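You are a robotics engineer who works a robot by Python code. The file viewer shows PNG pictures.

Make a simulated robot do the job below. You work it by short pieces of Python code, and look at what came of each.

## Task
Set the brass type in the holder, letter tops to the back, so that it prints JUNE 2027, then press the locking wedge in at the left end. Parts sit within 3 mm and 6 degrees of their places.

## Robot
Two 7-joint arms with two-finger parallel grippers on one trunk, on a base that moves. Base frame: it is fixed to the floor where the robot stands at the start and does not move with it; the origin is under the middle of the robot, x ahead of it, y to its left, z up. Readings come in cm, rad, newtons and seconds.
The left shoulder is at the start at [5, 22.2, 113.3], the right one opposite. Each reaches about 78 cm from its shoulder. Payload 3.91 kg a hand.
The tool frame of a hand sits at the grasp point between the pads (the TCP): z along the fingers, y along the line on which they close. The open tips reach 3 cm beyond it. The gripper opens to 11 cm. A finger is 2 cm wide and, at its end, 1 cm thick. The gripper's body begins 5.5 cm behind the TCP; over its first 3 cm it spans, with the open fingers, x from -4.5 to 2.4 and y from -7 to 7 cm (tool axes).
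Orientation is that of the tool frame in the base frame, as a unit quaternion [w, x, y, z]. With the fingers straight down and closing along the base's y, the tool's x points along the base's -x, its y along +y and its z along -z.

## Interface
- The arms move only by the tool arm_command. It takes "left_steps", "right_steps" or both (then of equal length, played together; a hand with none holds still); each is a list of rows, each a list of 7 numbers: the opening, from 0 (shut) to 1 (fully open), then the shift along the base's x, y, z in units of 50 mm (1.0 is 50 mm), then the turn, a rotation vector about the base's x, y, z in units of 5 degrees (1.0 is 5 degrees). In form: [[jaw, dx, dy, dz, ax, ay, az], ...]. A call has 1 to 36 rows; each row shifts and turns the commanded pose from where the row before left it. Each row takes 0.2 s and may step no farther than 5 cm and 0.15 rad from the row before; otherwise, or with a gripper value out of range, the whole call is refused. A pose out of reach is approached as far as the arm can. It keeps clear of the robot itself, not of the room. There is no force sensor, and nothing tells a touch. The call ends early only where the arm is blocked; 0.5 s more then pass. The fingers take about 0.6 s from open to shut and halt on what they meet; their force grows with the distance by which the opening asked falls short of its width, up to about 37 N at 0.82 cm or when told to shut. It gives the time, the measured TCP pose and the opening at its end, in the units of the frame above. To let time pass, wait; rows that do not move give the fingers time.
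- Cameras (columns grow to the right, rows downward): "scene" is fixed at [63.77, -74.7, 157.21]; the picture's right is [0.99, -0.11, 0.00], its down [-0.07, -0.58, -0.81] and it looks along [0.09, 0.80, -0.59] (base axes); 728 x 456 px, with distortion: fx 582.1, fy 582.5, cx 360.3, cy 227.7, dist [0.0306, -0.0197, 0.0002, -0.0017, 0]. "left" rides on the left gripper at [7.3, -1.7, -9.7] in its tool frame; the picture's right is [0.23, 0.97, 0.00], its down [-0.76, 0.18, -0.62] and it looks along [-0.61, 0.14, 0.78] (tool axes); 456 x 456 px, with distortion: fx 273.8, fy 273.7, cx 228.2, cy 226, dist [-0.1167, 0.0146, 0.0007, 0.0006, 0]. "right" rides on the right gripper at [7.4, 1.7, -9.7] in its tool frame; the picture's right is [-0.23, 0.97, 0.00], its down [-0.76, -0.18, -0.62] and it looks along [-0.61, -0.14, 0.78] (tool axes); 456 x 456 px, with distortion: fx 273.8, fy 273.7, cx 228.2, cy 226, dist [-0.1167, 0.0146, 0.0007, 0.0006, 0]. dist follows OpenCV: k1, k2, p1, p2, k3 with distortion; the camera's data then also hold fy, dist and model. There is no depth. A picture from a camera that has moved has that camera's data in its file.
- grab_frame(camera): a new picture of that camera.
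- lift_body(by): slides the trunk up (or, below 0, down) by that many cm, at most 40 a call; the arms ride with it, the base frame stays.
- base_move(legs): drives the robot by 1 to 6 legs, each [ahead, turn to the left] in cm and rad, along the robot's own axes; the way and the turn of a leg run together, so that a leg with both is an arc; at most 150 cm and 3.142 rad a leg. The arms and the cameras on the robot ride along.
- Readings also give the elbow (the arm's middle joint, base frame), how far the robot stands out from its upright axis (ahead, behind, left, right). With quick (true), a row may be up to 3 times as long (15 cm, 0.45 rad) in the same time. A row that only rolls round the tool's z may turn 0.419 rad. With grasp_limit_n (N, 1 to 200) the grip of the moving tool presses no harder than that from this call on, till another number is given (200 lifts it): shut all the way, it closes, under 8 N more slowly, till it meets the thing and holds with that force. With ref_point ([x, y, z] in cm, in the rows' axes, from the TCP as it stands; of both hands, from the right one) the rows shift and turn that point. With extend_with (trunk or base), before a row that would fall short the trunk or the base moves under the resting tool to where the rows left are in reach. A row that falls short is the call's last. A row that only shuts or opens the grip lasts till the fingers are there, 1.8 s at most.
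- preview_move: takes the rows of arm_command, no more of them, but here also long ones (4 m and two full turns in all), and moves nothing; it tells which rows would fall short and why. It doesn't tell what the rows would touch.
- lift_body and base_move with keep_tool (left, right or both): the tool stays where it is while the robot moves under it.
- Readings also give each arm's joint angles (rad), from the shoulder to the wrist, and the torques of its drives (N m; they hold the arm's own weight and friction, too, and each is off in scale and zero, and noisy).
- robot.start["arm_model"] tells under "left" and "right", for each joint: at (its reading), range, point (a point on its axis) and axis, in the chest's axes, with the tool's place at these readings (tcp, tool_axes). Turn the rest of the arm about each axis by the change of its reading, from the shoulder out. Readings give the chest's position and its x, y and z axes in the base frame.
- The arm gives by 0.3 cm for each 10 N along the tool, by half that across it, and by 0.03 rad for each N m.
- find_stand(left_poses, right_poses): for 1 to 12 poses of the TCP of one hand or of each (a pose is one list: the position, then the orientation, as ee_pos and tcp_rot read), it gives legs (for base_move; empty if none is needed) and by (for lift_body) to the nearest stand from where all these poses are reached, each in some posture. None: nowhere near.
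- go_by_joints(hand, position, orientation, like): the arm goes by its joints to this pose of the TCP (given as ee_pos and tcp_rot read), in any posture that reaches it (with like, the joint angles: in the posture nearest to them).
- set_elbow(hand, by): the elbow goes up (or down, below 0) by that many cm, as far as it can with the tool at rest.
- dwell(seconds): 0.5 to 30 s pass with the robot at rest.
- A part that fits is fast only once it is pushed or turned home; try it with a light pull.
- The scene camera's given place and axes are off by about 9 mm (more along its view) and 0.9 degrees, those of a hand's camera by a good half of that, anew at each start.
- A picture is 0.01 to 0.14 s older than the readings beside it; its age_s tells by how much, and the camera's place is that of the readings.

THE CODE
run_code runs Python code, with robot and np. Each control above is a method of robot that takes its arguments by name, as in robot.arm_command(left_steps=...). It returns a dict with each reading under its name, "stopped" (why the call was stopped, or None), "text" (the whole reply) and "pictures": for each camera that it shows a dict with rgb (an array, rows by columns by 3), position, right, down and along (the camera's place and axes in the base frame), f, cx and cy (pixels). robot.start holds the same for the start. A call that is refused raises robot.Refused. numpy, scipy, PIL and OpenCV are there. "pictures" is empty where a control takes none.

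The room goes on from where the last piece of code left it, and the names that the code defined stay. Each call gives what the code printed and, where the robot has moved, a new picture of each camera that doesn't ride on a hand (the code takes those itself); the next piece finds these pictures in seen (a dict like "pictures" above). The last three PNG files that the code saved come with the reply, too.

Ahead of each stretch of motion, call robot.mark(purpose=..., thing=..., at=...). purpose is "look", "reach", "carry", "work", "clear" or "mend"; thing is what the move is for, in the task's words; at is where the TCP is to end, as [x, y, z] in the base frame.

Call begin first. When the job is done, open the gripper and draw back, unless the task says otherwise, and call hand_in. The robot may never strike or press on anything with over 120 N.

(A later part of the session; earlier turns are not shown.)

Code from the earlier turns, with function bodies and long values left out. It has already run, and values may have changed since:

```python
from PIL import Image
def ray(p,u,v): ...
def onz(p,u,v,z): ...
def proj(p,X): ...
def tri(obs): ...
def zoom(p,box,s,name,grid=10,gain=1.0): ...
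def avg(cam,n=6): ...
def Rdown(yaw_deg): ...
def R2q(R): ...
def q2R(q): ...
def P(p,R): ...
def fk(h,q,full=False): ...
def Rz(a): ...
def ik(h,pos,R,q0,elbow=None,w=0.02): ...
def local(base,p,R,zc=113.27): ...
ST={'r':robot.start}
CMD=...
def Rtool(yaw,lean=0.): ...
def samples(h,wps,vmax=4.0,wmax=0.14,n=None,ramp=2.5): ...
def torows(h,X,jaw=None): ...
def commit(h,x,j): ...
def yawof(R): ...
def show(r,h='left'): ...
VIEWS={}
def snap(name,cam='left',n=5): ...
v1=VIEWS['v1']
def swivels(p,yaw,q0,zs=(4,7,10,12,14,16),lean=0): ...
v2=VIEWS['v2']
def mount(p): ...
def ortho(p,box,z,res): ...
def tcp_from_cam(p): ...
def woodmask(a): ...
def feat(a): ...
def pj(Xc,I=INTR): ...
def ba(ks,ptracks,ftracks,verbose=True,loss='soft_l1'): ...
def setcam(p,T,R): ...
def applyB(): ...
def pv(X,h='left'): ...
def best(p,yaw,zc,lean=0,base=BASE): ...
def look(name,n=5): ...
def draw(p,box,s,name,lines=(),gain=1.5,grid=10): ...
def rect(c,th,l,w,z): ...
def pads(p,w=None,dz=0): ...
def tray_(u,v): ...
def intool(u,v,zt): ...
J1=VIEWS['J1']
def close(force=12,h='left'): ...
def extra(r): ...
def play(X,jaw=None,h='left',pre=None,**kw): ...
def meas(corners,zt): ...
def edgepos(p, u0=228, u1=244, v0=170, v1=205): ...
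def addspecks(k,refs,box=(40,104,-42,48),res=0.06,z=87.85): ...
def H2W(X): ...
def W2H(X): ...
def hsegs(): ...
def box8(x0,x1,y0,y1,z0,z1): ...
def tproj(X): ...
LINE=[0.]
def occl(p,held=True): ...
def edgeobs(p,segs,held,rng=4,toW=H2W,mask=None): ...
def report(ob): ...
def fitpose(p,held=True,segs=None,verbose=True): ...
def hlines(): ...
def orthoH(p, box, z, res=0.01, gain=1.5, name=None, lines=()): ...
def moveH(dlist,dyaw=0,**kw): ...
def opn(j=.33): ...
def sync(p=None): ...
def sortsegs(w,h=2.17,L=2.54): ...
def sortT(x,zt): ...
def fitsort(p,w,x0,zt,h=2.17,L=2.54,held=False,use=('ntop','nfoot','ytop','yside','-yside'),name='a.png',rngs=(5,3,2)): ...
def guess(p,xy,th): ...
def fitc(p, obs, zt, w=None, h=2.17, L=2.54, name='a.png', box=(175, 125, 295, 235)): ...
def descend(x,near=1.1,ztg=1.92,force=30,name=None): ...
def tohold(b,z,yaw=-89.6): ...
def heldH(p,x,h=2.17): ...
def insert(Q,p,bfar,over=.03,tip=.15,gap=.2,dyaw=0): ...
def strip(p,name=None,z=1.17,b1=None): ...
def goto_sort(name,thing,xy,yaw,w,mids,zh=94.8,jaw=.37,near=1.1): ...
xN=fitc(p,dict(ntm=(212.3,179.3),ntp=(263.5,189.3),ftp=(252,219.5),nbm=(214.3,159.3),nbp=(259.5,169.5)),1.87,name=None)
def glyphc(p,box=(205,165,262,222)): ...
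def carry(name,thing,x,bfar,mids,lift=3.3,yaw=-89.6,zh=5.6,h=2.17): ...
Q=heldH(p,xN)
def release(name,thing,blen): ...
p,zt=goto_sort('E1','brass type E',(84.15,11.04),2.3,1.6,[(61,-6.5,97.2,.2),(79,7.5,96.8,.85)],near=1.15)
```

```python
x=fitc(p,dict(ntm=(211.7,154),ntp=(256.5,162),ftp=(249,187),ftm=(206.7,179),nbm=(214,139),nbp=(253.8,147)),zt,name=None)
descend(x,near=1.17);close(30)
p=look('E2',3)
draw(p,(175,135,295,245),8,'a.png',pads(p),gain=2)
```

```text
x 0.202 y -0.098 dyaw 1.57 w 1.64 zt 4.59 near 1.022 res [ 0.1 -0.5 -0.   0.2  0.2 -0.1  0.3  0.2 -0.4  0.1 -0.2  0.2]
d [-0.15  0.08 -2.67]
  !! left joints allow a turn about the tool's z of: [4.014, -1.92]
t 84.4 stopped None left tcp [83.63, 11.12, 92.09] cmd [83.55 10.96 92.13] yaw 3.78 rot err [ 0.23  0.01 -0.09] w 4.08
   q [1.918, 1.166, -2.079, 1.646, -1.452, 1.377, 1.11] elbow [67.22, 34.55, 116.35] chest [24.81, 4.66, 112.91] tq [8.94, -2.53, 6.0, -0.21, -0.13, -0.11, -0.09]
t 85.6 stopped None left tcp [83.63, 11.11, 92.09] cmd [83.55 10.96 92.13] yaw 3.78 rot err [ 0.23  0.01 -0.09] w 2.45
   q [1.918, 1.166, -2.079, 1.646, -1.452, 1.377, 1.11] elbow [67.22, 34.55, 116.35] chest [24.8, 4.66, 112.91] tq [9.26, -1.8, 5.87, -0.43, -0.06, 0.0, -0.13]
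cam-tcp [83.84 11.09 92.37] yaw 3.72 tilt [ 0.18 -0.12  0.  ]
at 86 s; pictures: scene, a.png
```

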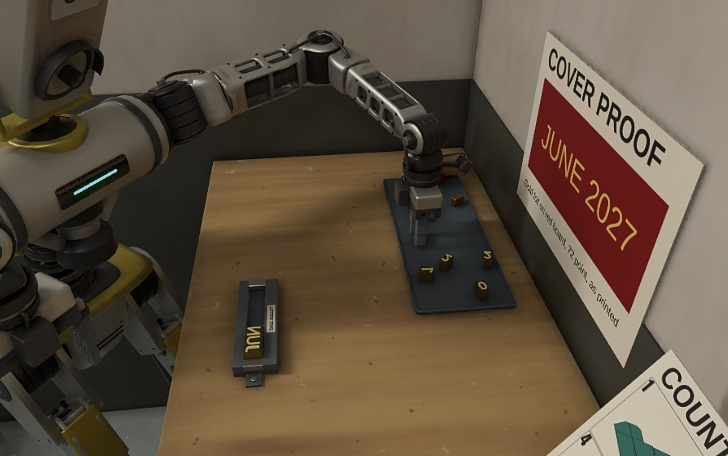

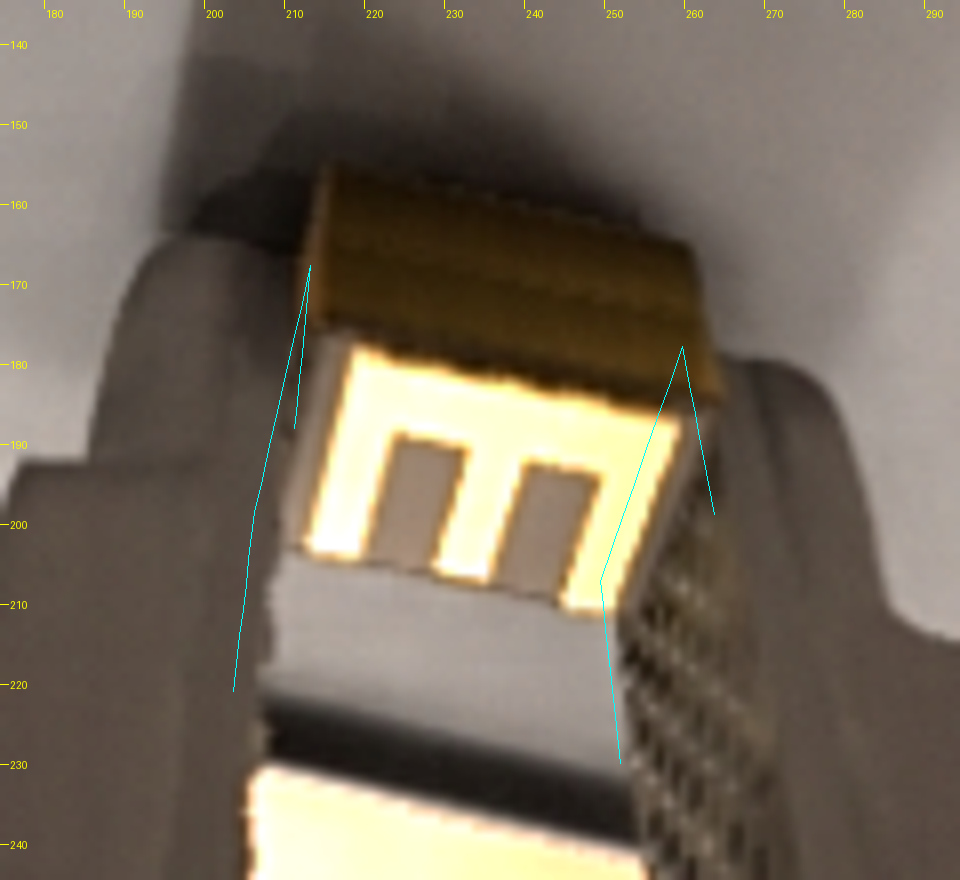

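```python
xE=fitc(p,dict(ntm=(213,174.5),ntp=(264.7,184.8),ftp=(254.5,212),nbm=(214.8,155),nbp=(260.7,165)),1.88,name=None)
p,Q=carry('E3','brass type E',xE,5.25,[(78,7.5,96.1,.18),(60,-5,96.1,.85)],lift=2.8)
```

```text
x 0.361 y 0.025 dyaw 0.21 w 1.64 zt 1.88 near 1.183 res [-0.2 -0.3  0.1  0.3  0.5  0.2 -0.1 -0.1 -0.2 -0. ]
16 every row is in reach
  !! left joints allow a turn about the tool's z of: [3.665, -2.967]
t 89.3 stopped None left tcp [54.08, -9.25, 95.59] cmd [54.1  -9.52 95.52] yaw -89.60 rot err [ 0.   -0.32  0.  ] w 2.45
   q [1.864, 0.45, -1.815, 2.136, -1.408, 1.339, 0.682] elbow [70.18, 13.87, 120.93] chest [25.0, 4.77, 113.45] tq [9.52, 1.84, 5.33, -0.6, -0.12, -0.15, -0.16]
cam-tcp [54.27 -9.27 95.63] yaw -89.52 tilt [ 0.01 -0.26 -0.  ]
fit shift [ 0.09 -0.02  0.02] [ 0.43  0.04 -0.09] sd [0.013, 0.013, 0.021] TCP in holder [0.017, 6.992, 5.565] yaw rel -0.11
{'aF': (0.013, 54), 'aB': (0.0, 42), 'bR': (-0.01, 5), 'e1': (0.119, 5), 'l0': (-0.007, 9), 'l1': (0.0, 14), 'm0': (-0.05, 5), 'bRb': (0.042, 5)}
foot near corners [[1.278, 5.843, 1.511], [-1.262, 5.839, 1.501]] centre a 0.008 top near/far b [5.82 7.47] tips z 2.57
at 89 s; pictures: scene, a.png
```

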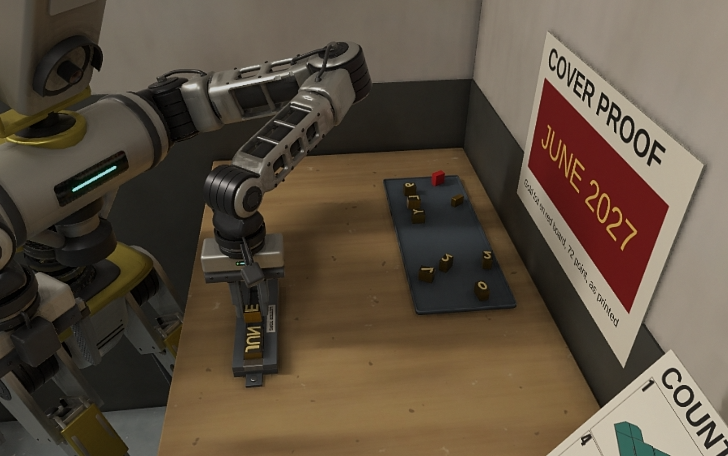

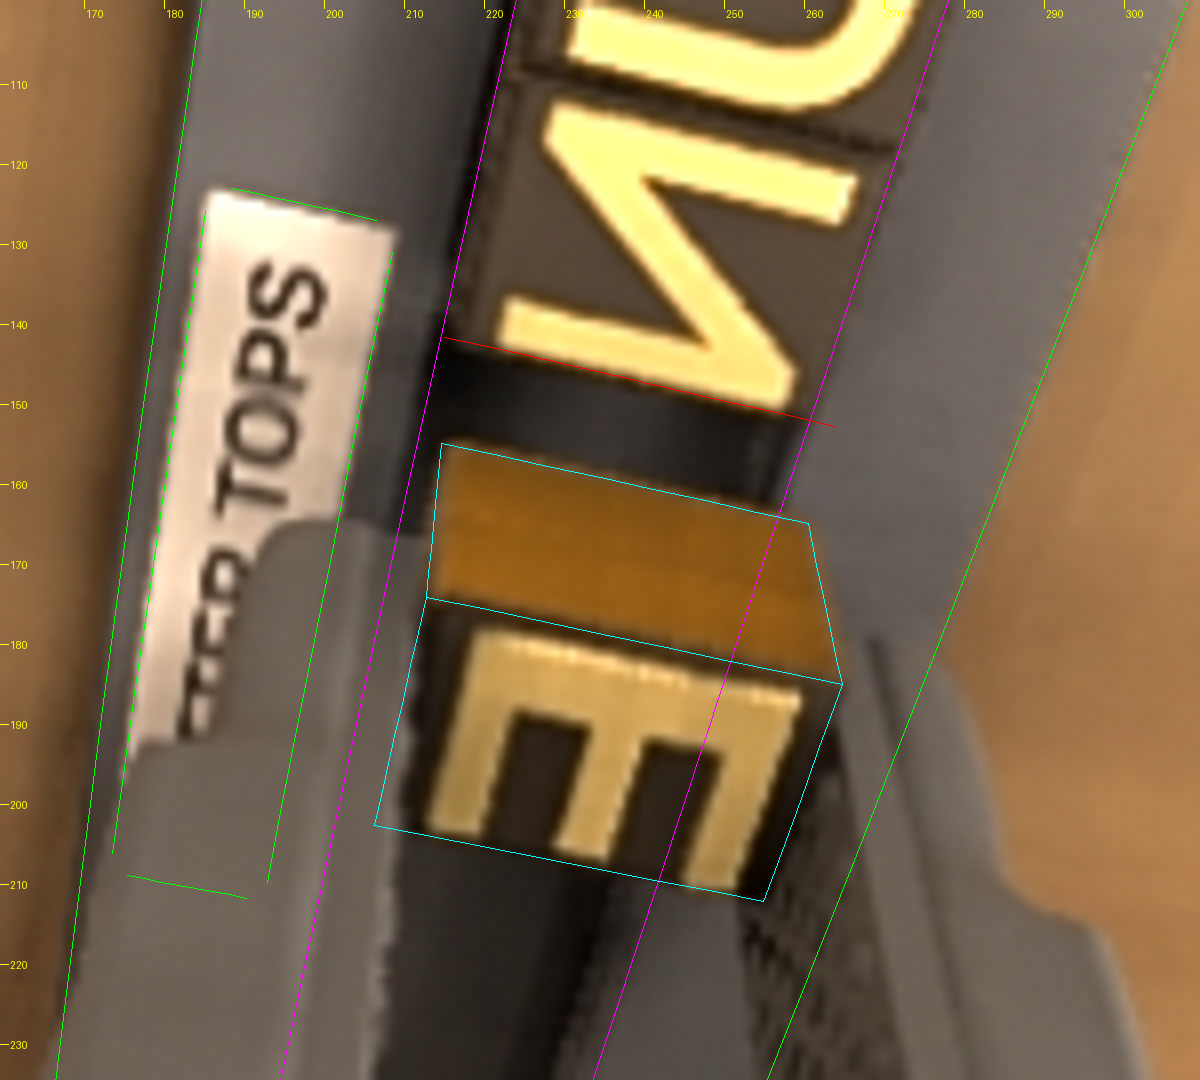

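```python
_hs=hsegs
def hsegs(): return [s for s in _hs() if s[0] not in('bRb','e1')]
fitpose(p);Q=heldH(p,xE)
insert(Q,p,5.25,over=.1,gap=.22)
p=look('E4',3);fitpose(p);Q=heldH(p,xE);orthoH(p,(-1.8,1.8,2,8),1.17,res=.0055,name='a.png',gain=1.8)
```

```text
fit shift [ 0.08  0.01 -0.06] [ 0.04  0.01 -0.02] sd [0.013, 0.013, 0.024] TCP in holder [0.012, 7.015, 5.483] yaw rel -0.05
{'aF': (-0.007, 53), 'aB': (0.0, 42), 'bR': (0.005, 5), 'l0': (-0.007, 8), 'l1': (-0.007, 14), 'm0': (-0.014, 5)}
foot near corners [[1.276, 5.839, 1.438], [-1.264, 5.832, 1.427]] centre a 0.006 top near/far b [5.83 7.48] tips z 2.48
[[0.04, -0.37, -0.83], [0.04, -0.39, -1.93], [0.04, -0.69, -2.33]]
  !! left joints allow a turn about the tool's z of: [3.665, -2.269]
t 90.7 stopped None left tcp [54.22, -9.77, 93.24] cmd [ 54.15 -10.2   93.19] yaw -89.51 rot err [ 0.41 -0.24  0.09] w 2.45
   q [1.815, 0.421, -1.854, 2.108, -1.464, 1.312, 0.689] elbow [69.88, 12.92, 119.89] chest [24.88, 4.73, 113.41] tq [10.01, 0.08, 6.32, -2.27, -1.19, -1.26, -0.06]
cam-tcp [54.29 -9.69 93.23] yaw -89.53 tilt [ 0.44 -0.14 -0.  ]
fit shift [ 0.1   0.   -0.01] [ 0.01  0.01 -0.04] sd [0.009, 0.009, 0.018] TCP in holder [0.104, 6.544, 3.151] yaw rel -0.06
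{'aF': (-0.003, 36), 'aB': (0.0, 36), 'bR': (0.005, 7), 'l0': (-0.006, 1), 'l1': (0.0, 5), 'm0': (-0.007, 5)}
foot near corners [[1.36, 5.396, -0.905], [-1.18, 5.389, -0.911]] centre a 0.090 top near/far b [5.38 7.02] tips z 0.15
at 91 s; pictures: scene, a.png
```

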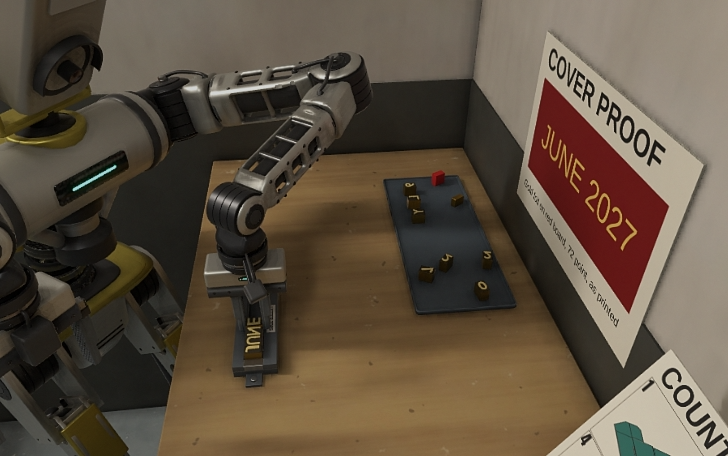

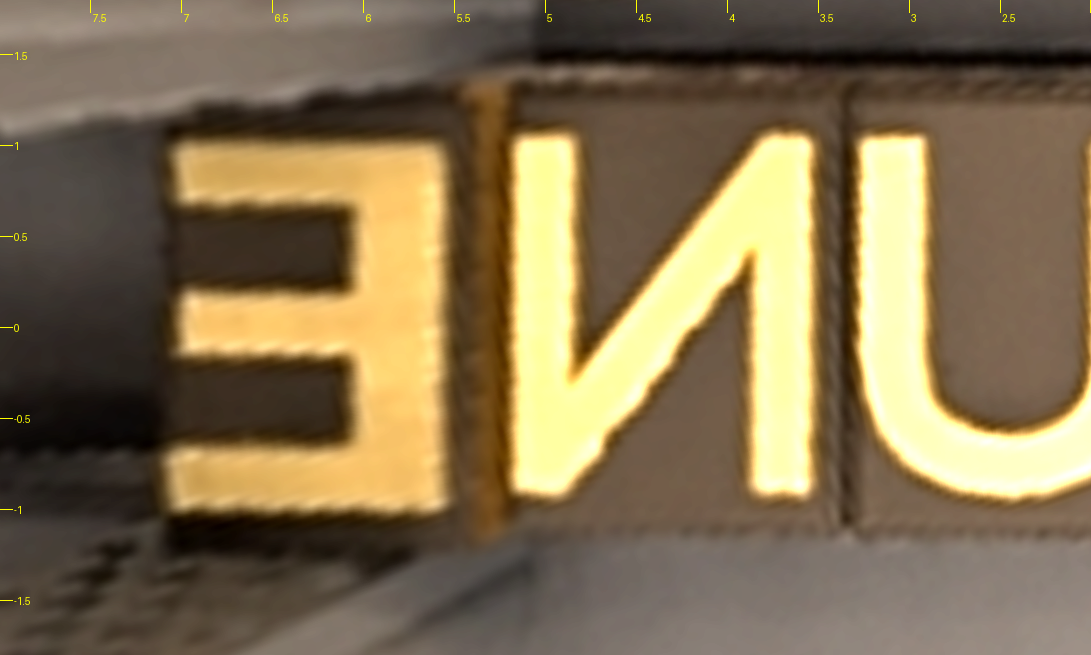

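```python
p=release('E5','brass type E',7.0)
N1=VIEWS['N1'];J2=VIEWS['J2']
a=zoom(N1,(215,205,265,265),9,None,gain=1.8);b=zoom(J2,(160,190,210,250),9,None,gain=1.8);c=zoom(VIEWS['N2'],(215,230,265,290),9,None,gain=1.8)
im=Image.new('RGB',(1350,540));[im.paste(q,(450*i,0)) for i,q in enumerate((a,b,c))];im.save('b.png')
```

```text
t 91.4 stopped None left tcp [54.22, -10.08, 93.27] cmd [ 54.15 -10.2   93.19] yaw -89.51 rot err [ 0.   -0.32  0.09] w 3.64
   q [1.813, 0.421, -1.852, 2.103, -1.47, 1.306, 0.686] elbow [70.01, 12.81, 119.55] chest [24.99, 4.73, 113.45] tq [9.96, 1.76, 4.99, 0.02, -0.14, -0.14, -0.07]
cam-tcp [ 54.3  -10.07  93.2 ] yaw -89.54 tilt [-0.1  -0.21  0.  ]
fit shift [ 0.14  0.02 -0.01] [ 0.03 -0.    0.01] sd [0.012, 0.009, 0.019] TCP in holder [0.147, 6.214, 3.159] yaw rel -0.03
{'aF': (0.0, 41), 'aB': (0.0, 34), 'bR': (-0.004, 13), 'm0': (0.0, 5)}
at 91 s; pictures: scene, a.png, b.png
```

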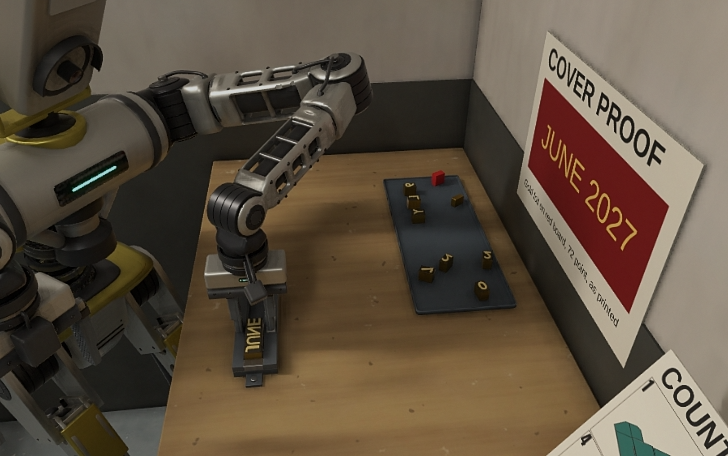

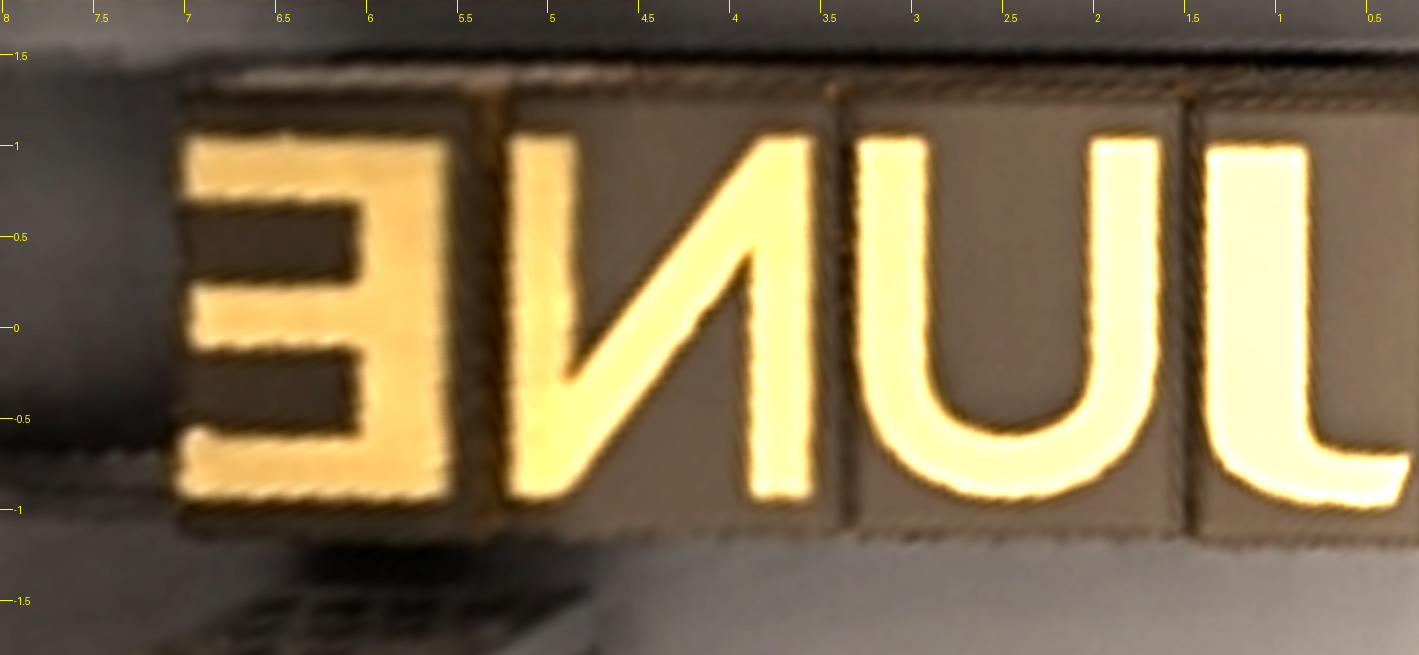

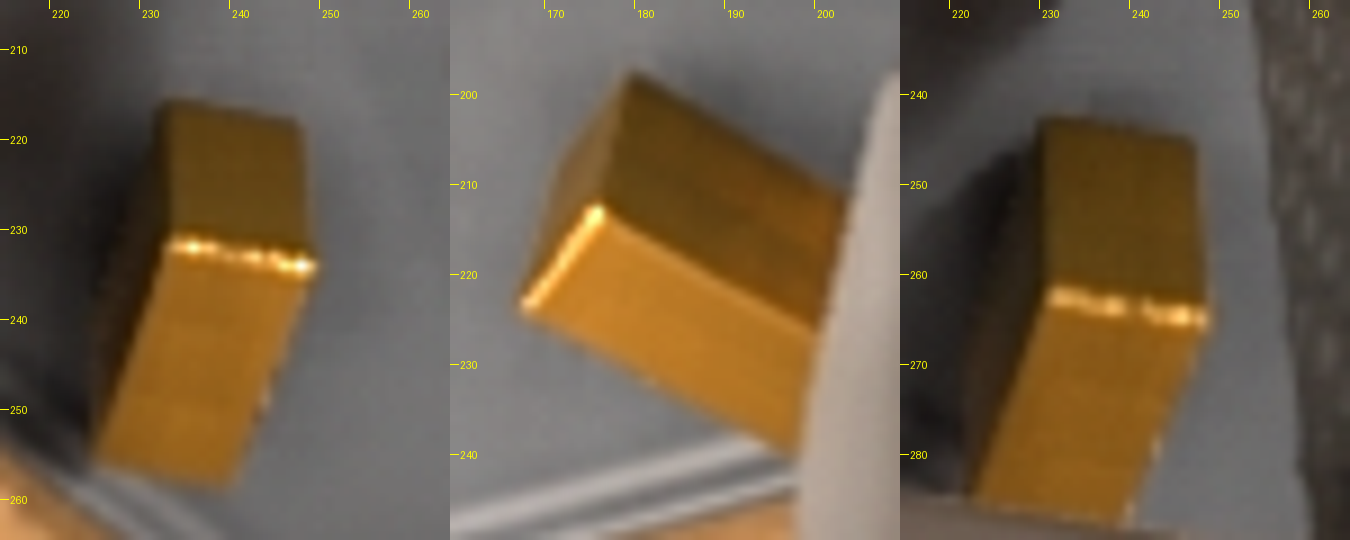

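```python
def vheight(p,ft,tp,z0=88.16):
    F=onz(p,*ft,z0);zs=np.arange(88.5,92,.01);e=[np.linalg.norm(onz(p,*tp,z)[:2]-F[:2]) for z in zs];i=int(np.argmin(e));return F,round(zs[i]-z0,2),round(e[i],2)
print(vheight(N1,(232.8,215.3),(233,231.3)),vheight(N1,(248,218),(250,234)),vheight(J2,(179.7,197.3),(176,212.7)),vheight(VIEWS['N2'],(230.5,242.3),(231,262)))
print('N check',vheight(N1,(218.3,137.5),(216.3,151.5)))
for z in(89.85,89.95): print([onz(N1,*uv,z) for uv in [(233,231.3),(250,234),(240.3,259),(224.3,256)]],[onz(v2,*uv,z) for uv in [(262.5,143),(295.8,125.5),(302,139.5),(270.8,156.3)]])
# back wall: foot of the wall and the top of its dark band
print('edge',onz(N1,0,152,87.87),onz(N1,170,273,87.87),onz(J1,456,214,87.87),onz(J1,187,280,87.87))
zoom(v1,(330,0,456,300),3,'a.png',gain=1.5)
s=snap('s6','scene');zoom(s,(420,40,560,260),5,'b.png',gain=1.6)
```

```text
(array([93.58, 22.  , 88.16]), np.float64(1.85), np.float64(0.01)) (array([92.91, 22.95, 88.16]), np.float64(1.85), np.float64(0.04)) (array([93.03, 22.78, 88.16]), np.float64(1.83), np.float64(0.02)) (array([93.73, 22.07, 88.16]), np.float64(1.82), np.float64(0.02))
N check (array([90.26, 16.99, 88.16]), np.float64(2.14), np.float64(0.04))
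[array([93.67, 22.09, 89.85]), array([92.96, 23.08, 89.85]), array([95.09, 24.5 , 89.85]), array([95.77, 23.45, 89.85])] [array([92.8 , 22.71, 89.85]), array([94.98, 24.09, 89.85]), array([95.59, 23.1 , 89.85]), array([93.52, 21.71, 89.85])]
[array([93.61, 22.03, 89.95]), array([92.91, 23.01, 89.95]), array([95.03, 24.42, 89.95]), array([95.7 , 23.37, 89.95])] [array([92.79, 22.75, 89.95]), array([94.95, 24.12, 89.95]), array([95.57, 23.14, 89.95]), array([93.5 , 21.76, 89.95])]
edge [101.91   7.06  87.87] [102.29  23.13  87.87] [101.79  43.    87.87] [101.59  19.43  87.87]
at 91 s; pictures: a.png, b.png
```

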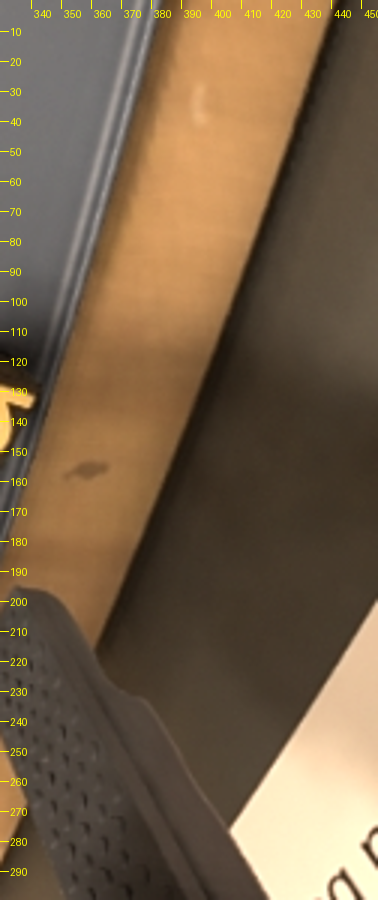

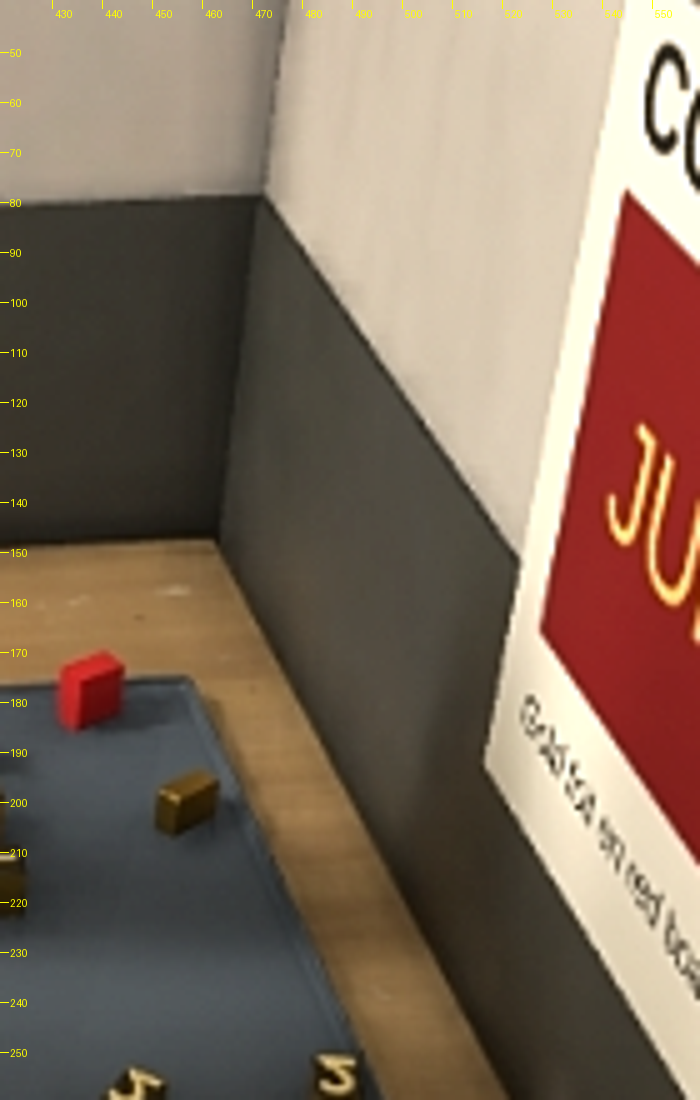

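```python
s=VIEWS['s6'];zoom(s,(190,220,310,350),7,'c.png',gain=1.8)
ZT=90.0
p,zt=goto_sort('S1','blank space',(92.4,22.6),123,1.2,[(61,-5,97.2,.2),(83,15,97.3,.82)],zh=94.7,near=1.1,jaw=.35)
print(ST['r']['stands out'])
s=snap('s7','scene');zoom(s,(400,50,540,230),6,'a.png',gain=1.8)
```

```text
30 every row is in reach
  !! left joints allow a turn about the tool's z of: [5.585, -0.349]
t 97.8 stopped None left tcp [92.5, 22.13, 94.92] cmd [92.57 22.03 94.7 ] yaw 123.13 rot err [-0.15  0.21  0.13] w 3.89
   q [1.918, 1.204, -2.086, 1.183, -1.379, 1.447, 2.695] elbow [67.19, 35.05, 117.24] chest [24.93, 4.61, 113.79] tq [9.19, -2.43, 5.02, -0.6, -0.17, -0.08, -0.07]
cam-tcp [92.64 22.02 94.8 ] yaw 123.05 tilt [-0.18  0.23 -0.  ]
guess [ 0.54  0.17 -0.05] 4.86
[50.1, 29.3, 59.2, 55.6]
at 98 s; pictures: scene, c.png, b.png, a.png
```

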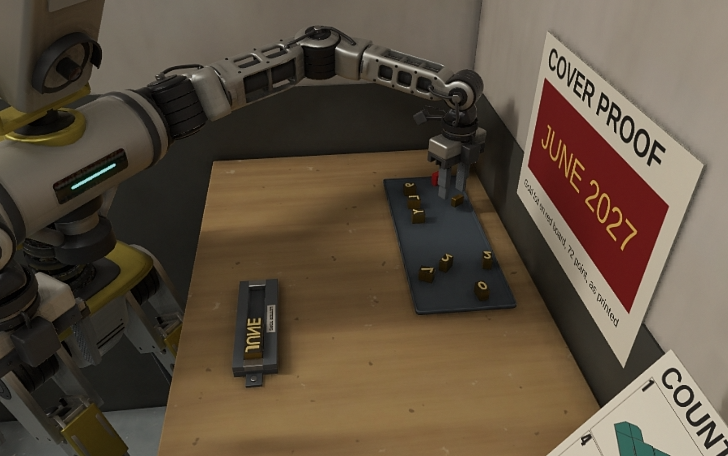

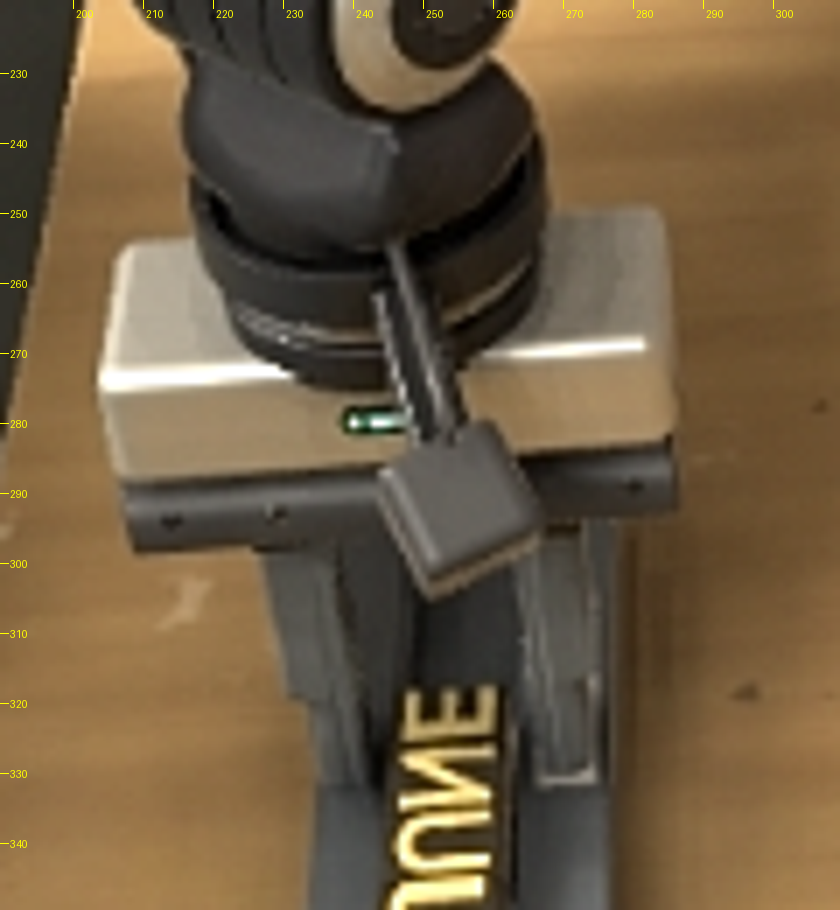

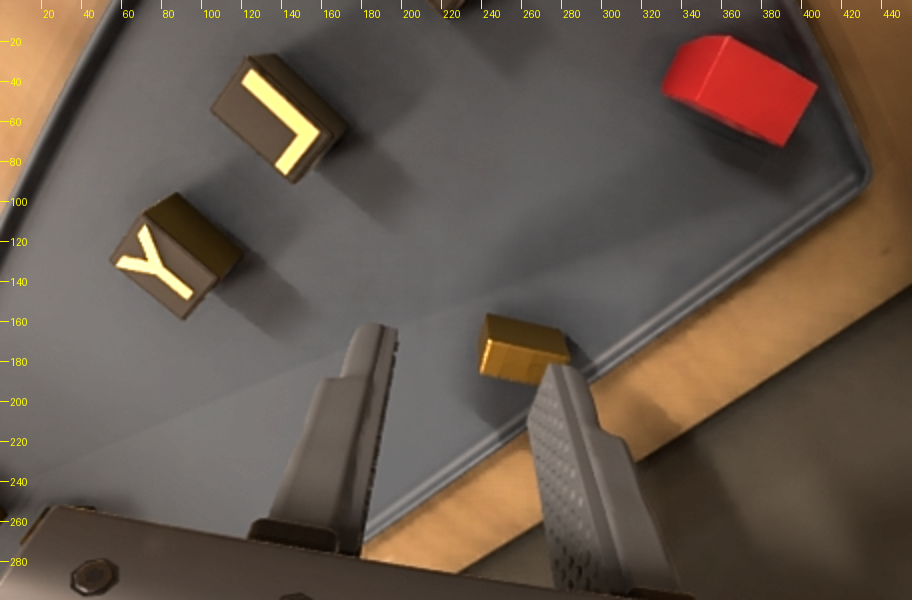

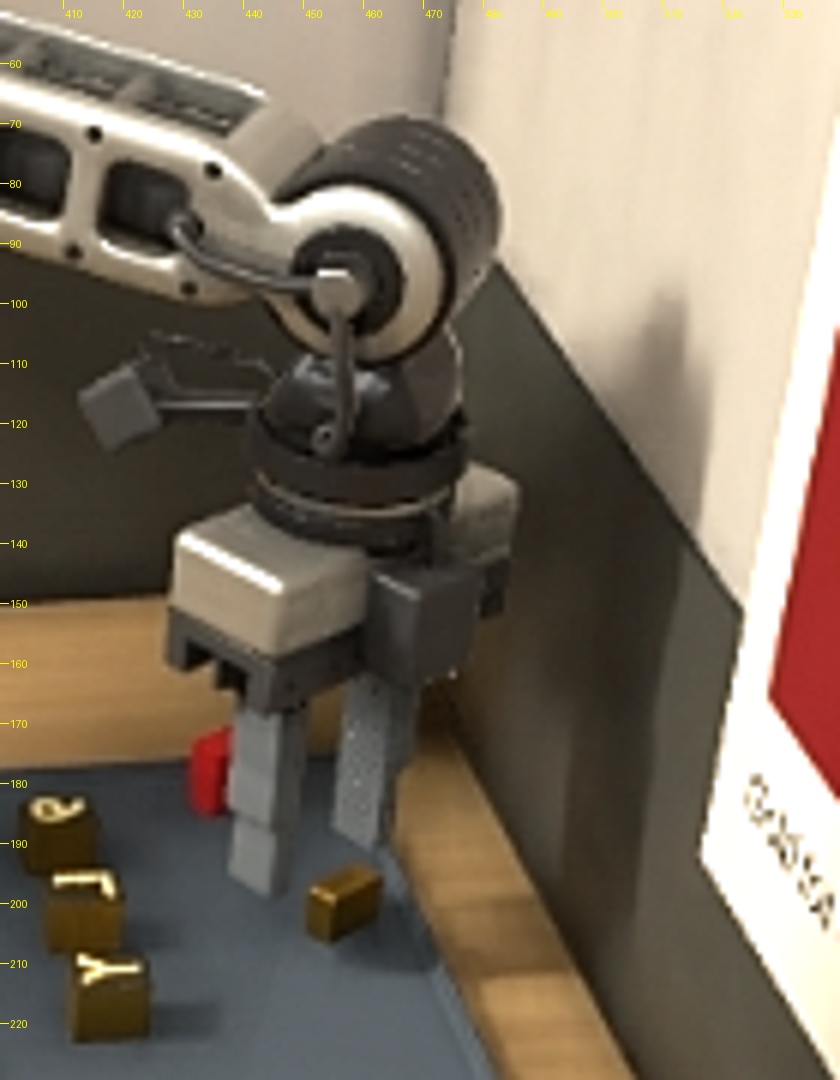

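```python
S1=p
draw(p,(215,130,315,220),9,'a.png',pads(p),gain=2)
zoom(p,(315,0,425,90),9,'b.png',gain=1.3)
print('wall foot',onz(p,456,141,87.87),onz(p,230,286,87.87),'TCP',p['T'])
```

```text
wall foot [101.71  33.98  87.87] [101.93  13.07  87.87] TCP [92.64 22.02 94.8 ]
at 98 s; pictures: a.png, b.png
```

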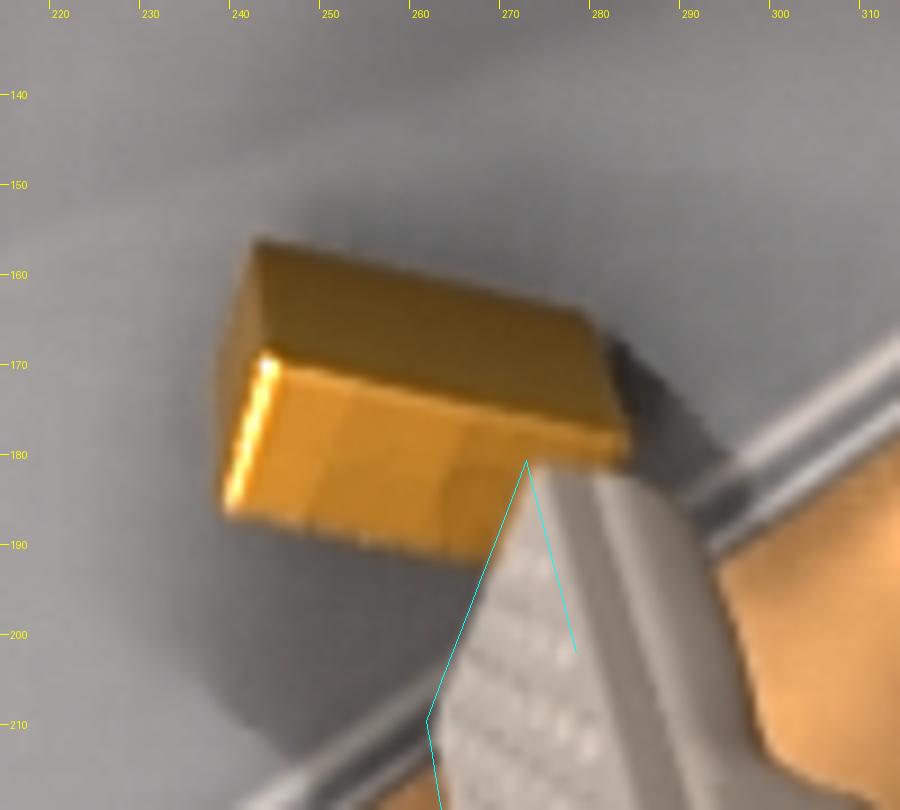

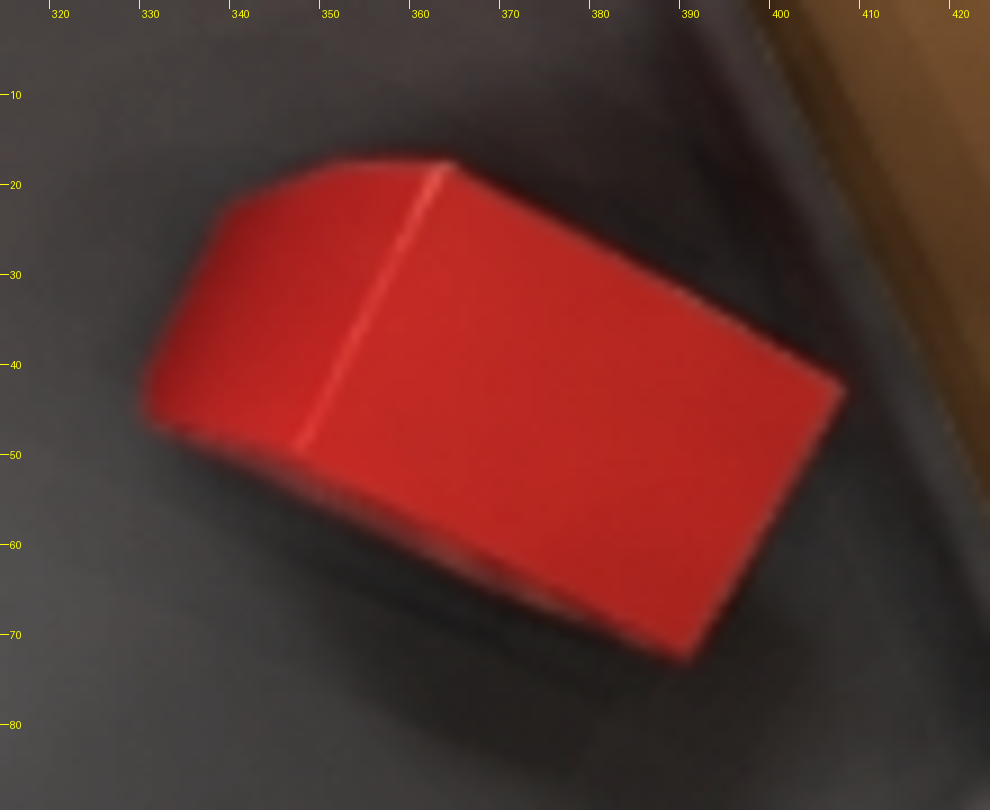

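```python
def descend(x,near=1.1,ztg=1.92,f=.5):
    c=CMD['left'];Rn=Rtool(c['yaw']+x[2]);d=c['R']@np.array([x[0],x[1],x[4]])-Rn@np.array([near-x[3]/2,0,ztg])
    g=c['p']+d;print('d',d,'to',g)
    return play(samples('left',[(g[0],g[1],c['p'][2]+d[2]*f,c['yaw']+x[2]*.9),(*g,c['yaw']+x[2])],vmax=1.0,ramp=1.5))
x=fitc(p,dict(ntm=(244,168.7),ntp=(284.5,177.5),ftm=(239.3,186.7),nbm=(243,155.7),nbp=(279.3,163.8)),zt,h=1.85,name=None)
robot.mark(purpose='reach',thing='blank space',at=[94.5,22.5,92.0])
descend(x,near=1.1,ztg=2.02,f=.35)
p=look('S2',3)
draw(p,(175,135,295,245),8,'a.png',pads(p),gain=2)
```

```text
x -0.228 y 1.890 dyaw 0.78 w 1.21 zt 4.86 near 0.378 res [-0.3  0.2  0.5  0.1 -0.6 -0.2 -0.6 -0.1  1.   0.1]
d [ 1.98  0.43 -2.84] to [94.56 22.46 91.86]
  !! left joints allow a turn about the tool's z of: [5.585, -0.349]
t 99.3 stopped None left tcp [94.53, 22.72, 92.01] cmd [94.56 22.46 91.86] yaw 123.64 rot err [-0.25  0.26 -0.14] w 3.89
   q [1.805, 1.133, -2.077, 1.026, -1.325, 1.377, 2.613] elbow [68.25, 33.24, 116.4] chest [24.93, 4.62, 113.79] tq [9.49, -2.11, 4.71, -1.21, -0.06, -0.03, -0.11]
cam-tcp [94.6  22.61 92.08] yaw 123.69 tilt [-0.18  0.26 -0.  ]
at 99 s; pictures: scene, a.png
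```

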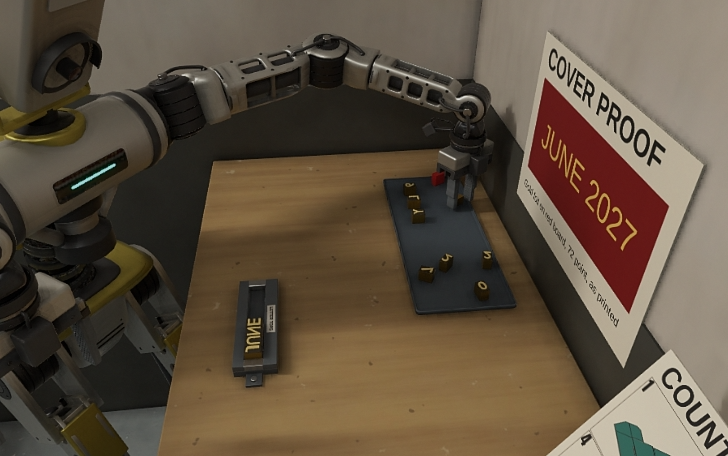

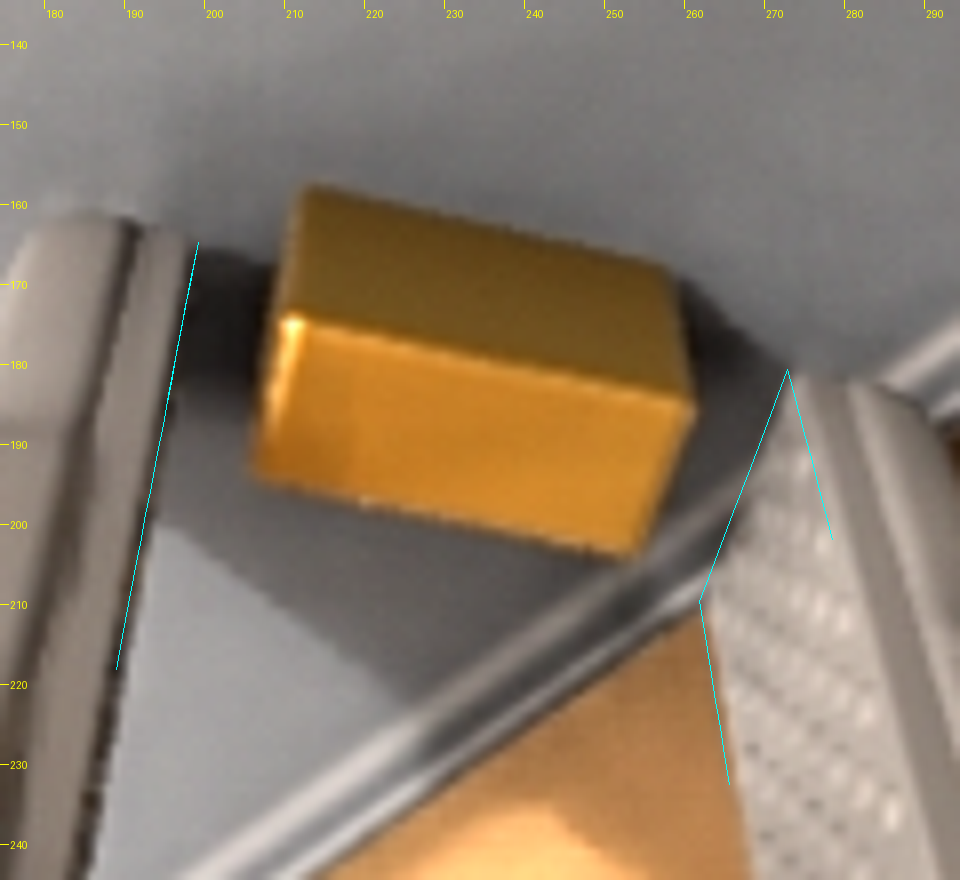

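```python
close(30)
p=look('S3',3)
draw(p,(175,135,295,245),8,'a.png',pads(p),gain=1.7)
```

```text
t 100.4 stopped None left tcp [94.54, 22.71, 92.02] cmd [94.56 22.46 91.86] yaw 123.54 rot err [-0.2   0.11 -0.24] w 2.42
   q [1.805, 1.133, -2.077, 1.026, -1.325, 1.375, 2.613] elbow [68.25, 33.24, 116.4] chest [24.92, 4.61, 113.8] tq [8.31, -1.81, 4.28, -0.9, -0.07, -0.2, -0.07]
cam-tcp [94.61 22.6  92.11] yaw 123.70 tilt [-0.17  0.19 -0.  ]
at 100 s; pictures: scene, a.png
```

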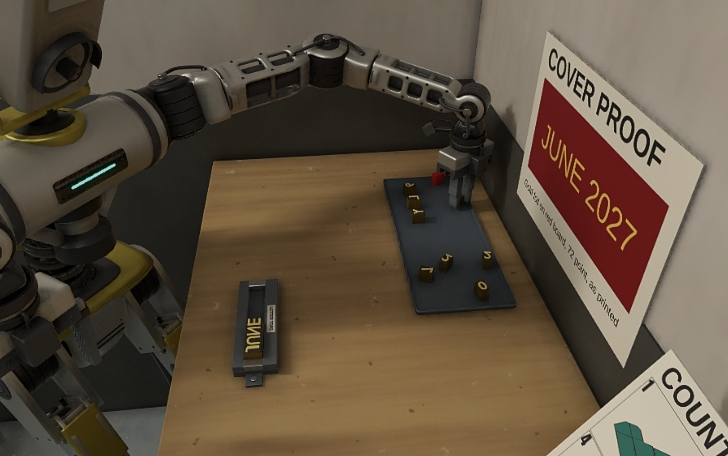

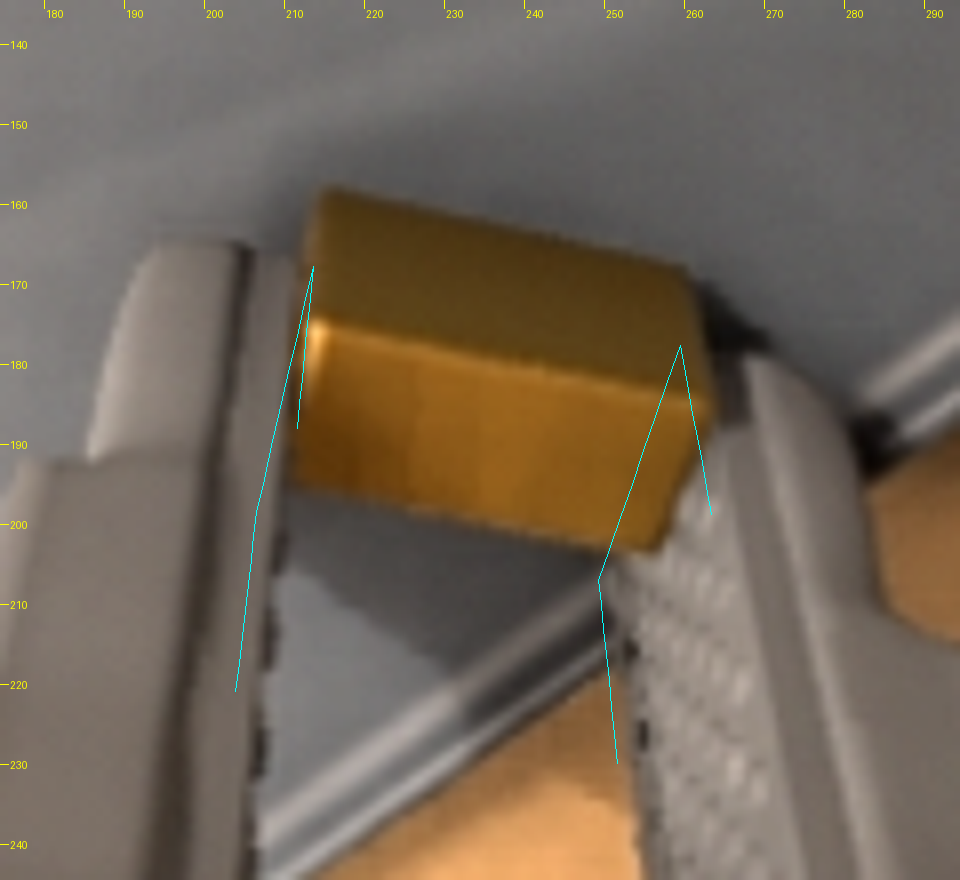

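```python
xS=fitc(p,dict(ntm=(213,174.3),ntp=(264,184.5),ftp=(257,204),nbm=(214.7,157.3),nbp=(260.3,167.3)),2.05,h=1.85,name=None)
ZT=90.33
p,Q=carry('S4','blank space',xS,7.03,[(86,13,95.8,.2),(60,-4,95.9,.87)],lift=2.9,zh=5.45,h=1.85)
```

```text
x 0.522 y 0.034 dyaw 0.38 w 1.17 zt 2.05 near 1.109 res [-0.2 -0.4  0.1  0.1  0.2  0.1 -0.3  0.2  0.2  0.1]
31 every row is in reach
  !! left joints allow a turn about the tool's z of: [3.665, -2.269]
t 107.1 stopped None left tcp [54.11, -7.72, 95.55] cmd [54.09 -7.81 95.37] yaw -89.51 rot err [-0.24 -0.41  0.09] w 2.42
   q [1.859, 0.496, -1.82, 2.196, -1.435, 1.337, 0.702] elbow [70.43, 15.2, 120.93] chest [24.99, 4.72, 113.69] tq [9.29, 0.48, 5.19, -0.96, 0.02, 0.03, -0.08]
cam-tcp [54.23 -7.6  95.49] yaw -89.43 tilt [-0.23 -0.35  0.  ]
fit shift [ 0.1  -0.12 -0.03] [ 0.1  -0.    0.01] sd [0.013, 0.015, 0.023] TCP in holder [0.032, 8.49, 5.416] yaw rel 0.08
{'aF': (0.012, 56), 'aB': (0.007, 42), 'bL': (-0.015, 5), 'l0': (-0.007, 15), 'l1': (-0.007, 20), 'm0': (0.0, 5)}
foot near corners [[1.297, 7.383, 1.526], [-1.243, 7.362, 1.51]] centre a 0.027 top near/far b [7.38 8.55] tips z 2.42
at 107 s; pictures: scene, a.png
```

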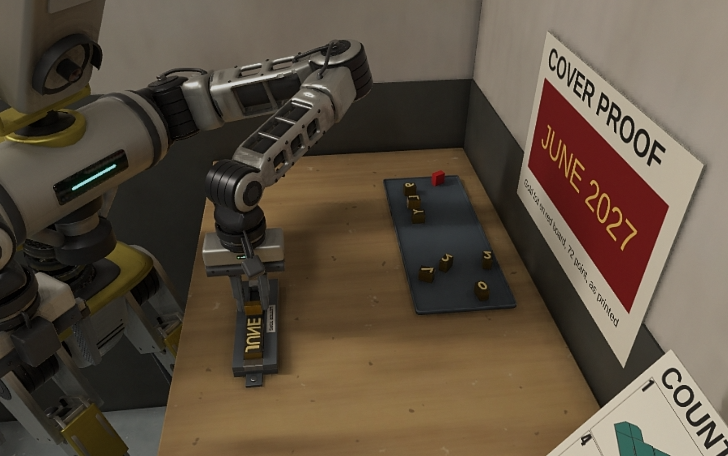

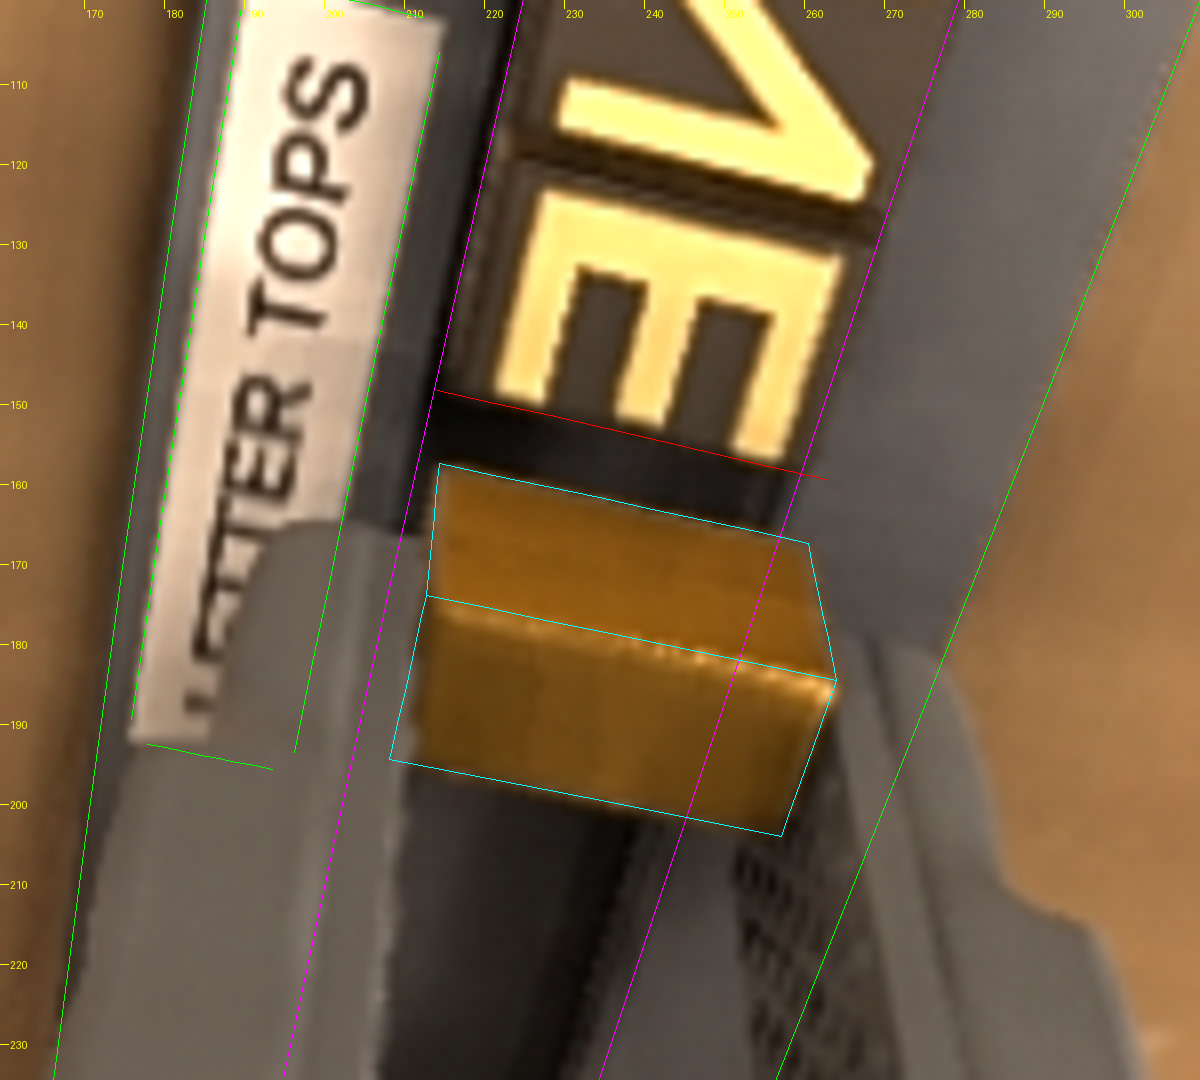

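```python
insert(Q,p,7.03,over=.08,gap=.27,tip=.14)
p=look('S5',3);fitpose(p);Q=heldH(p,xS,1.85);orthoH(p,(-1.8,1.8,2,9),1.17,res=.0055,name='a.png',gain=1.8)
```

```text
[[0.02, -0.07, -0.92], [0.02, -0.1, -1.88], [0.02, -0.42, -2.28]]
  !! left joints allow a turn about the tool's z of: [3.665, -2.269]
t 108.4 stopped None left tcp [54.2, -7.95, 93.16] cmd [54.11 -8.23 93.09] yaw -89.51 rot err [-0.08 -0.24  0.09] w 2.42
   q [1.81, 0.478, -1.861, 2.18, -1.497, 1.307, 0.712] elbow [70.65, 14.58, 119.46] chest [24.97, 4.75, 113.7] tq [8.91, 1.57, 4.79, -1.42, -0.72, -0.2, -0.13]
cam-tcp [54.39 -7.97 93.22] yaw -89.41 tilt [-0.05 -0.22  0.  ]
fit shift [ 0.01 -0.06 -0.01] [ 0.02 -0.01  0.01] sd [0.01, 0.014, 0.024] TCP in holder [0.068, 8.249, 3.111] yaw rel 0.10
{'aF': (0.0, 43), 'aB': (0.0, 36), 'l0': (-0.006, 9), 'l1': (-0.012, 13), 'm0': (0.0, 5)}
foot near corners [[1.326, 7.149, -0.783], [-1.214, 7.128, -0.794]] centre a 0.056 top near/far b [7.14 8.31] tips z 0.11
at 108 s; pictures: scene, a.png
```

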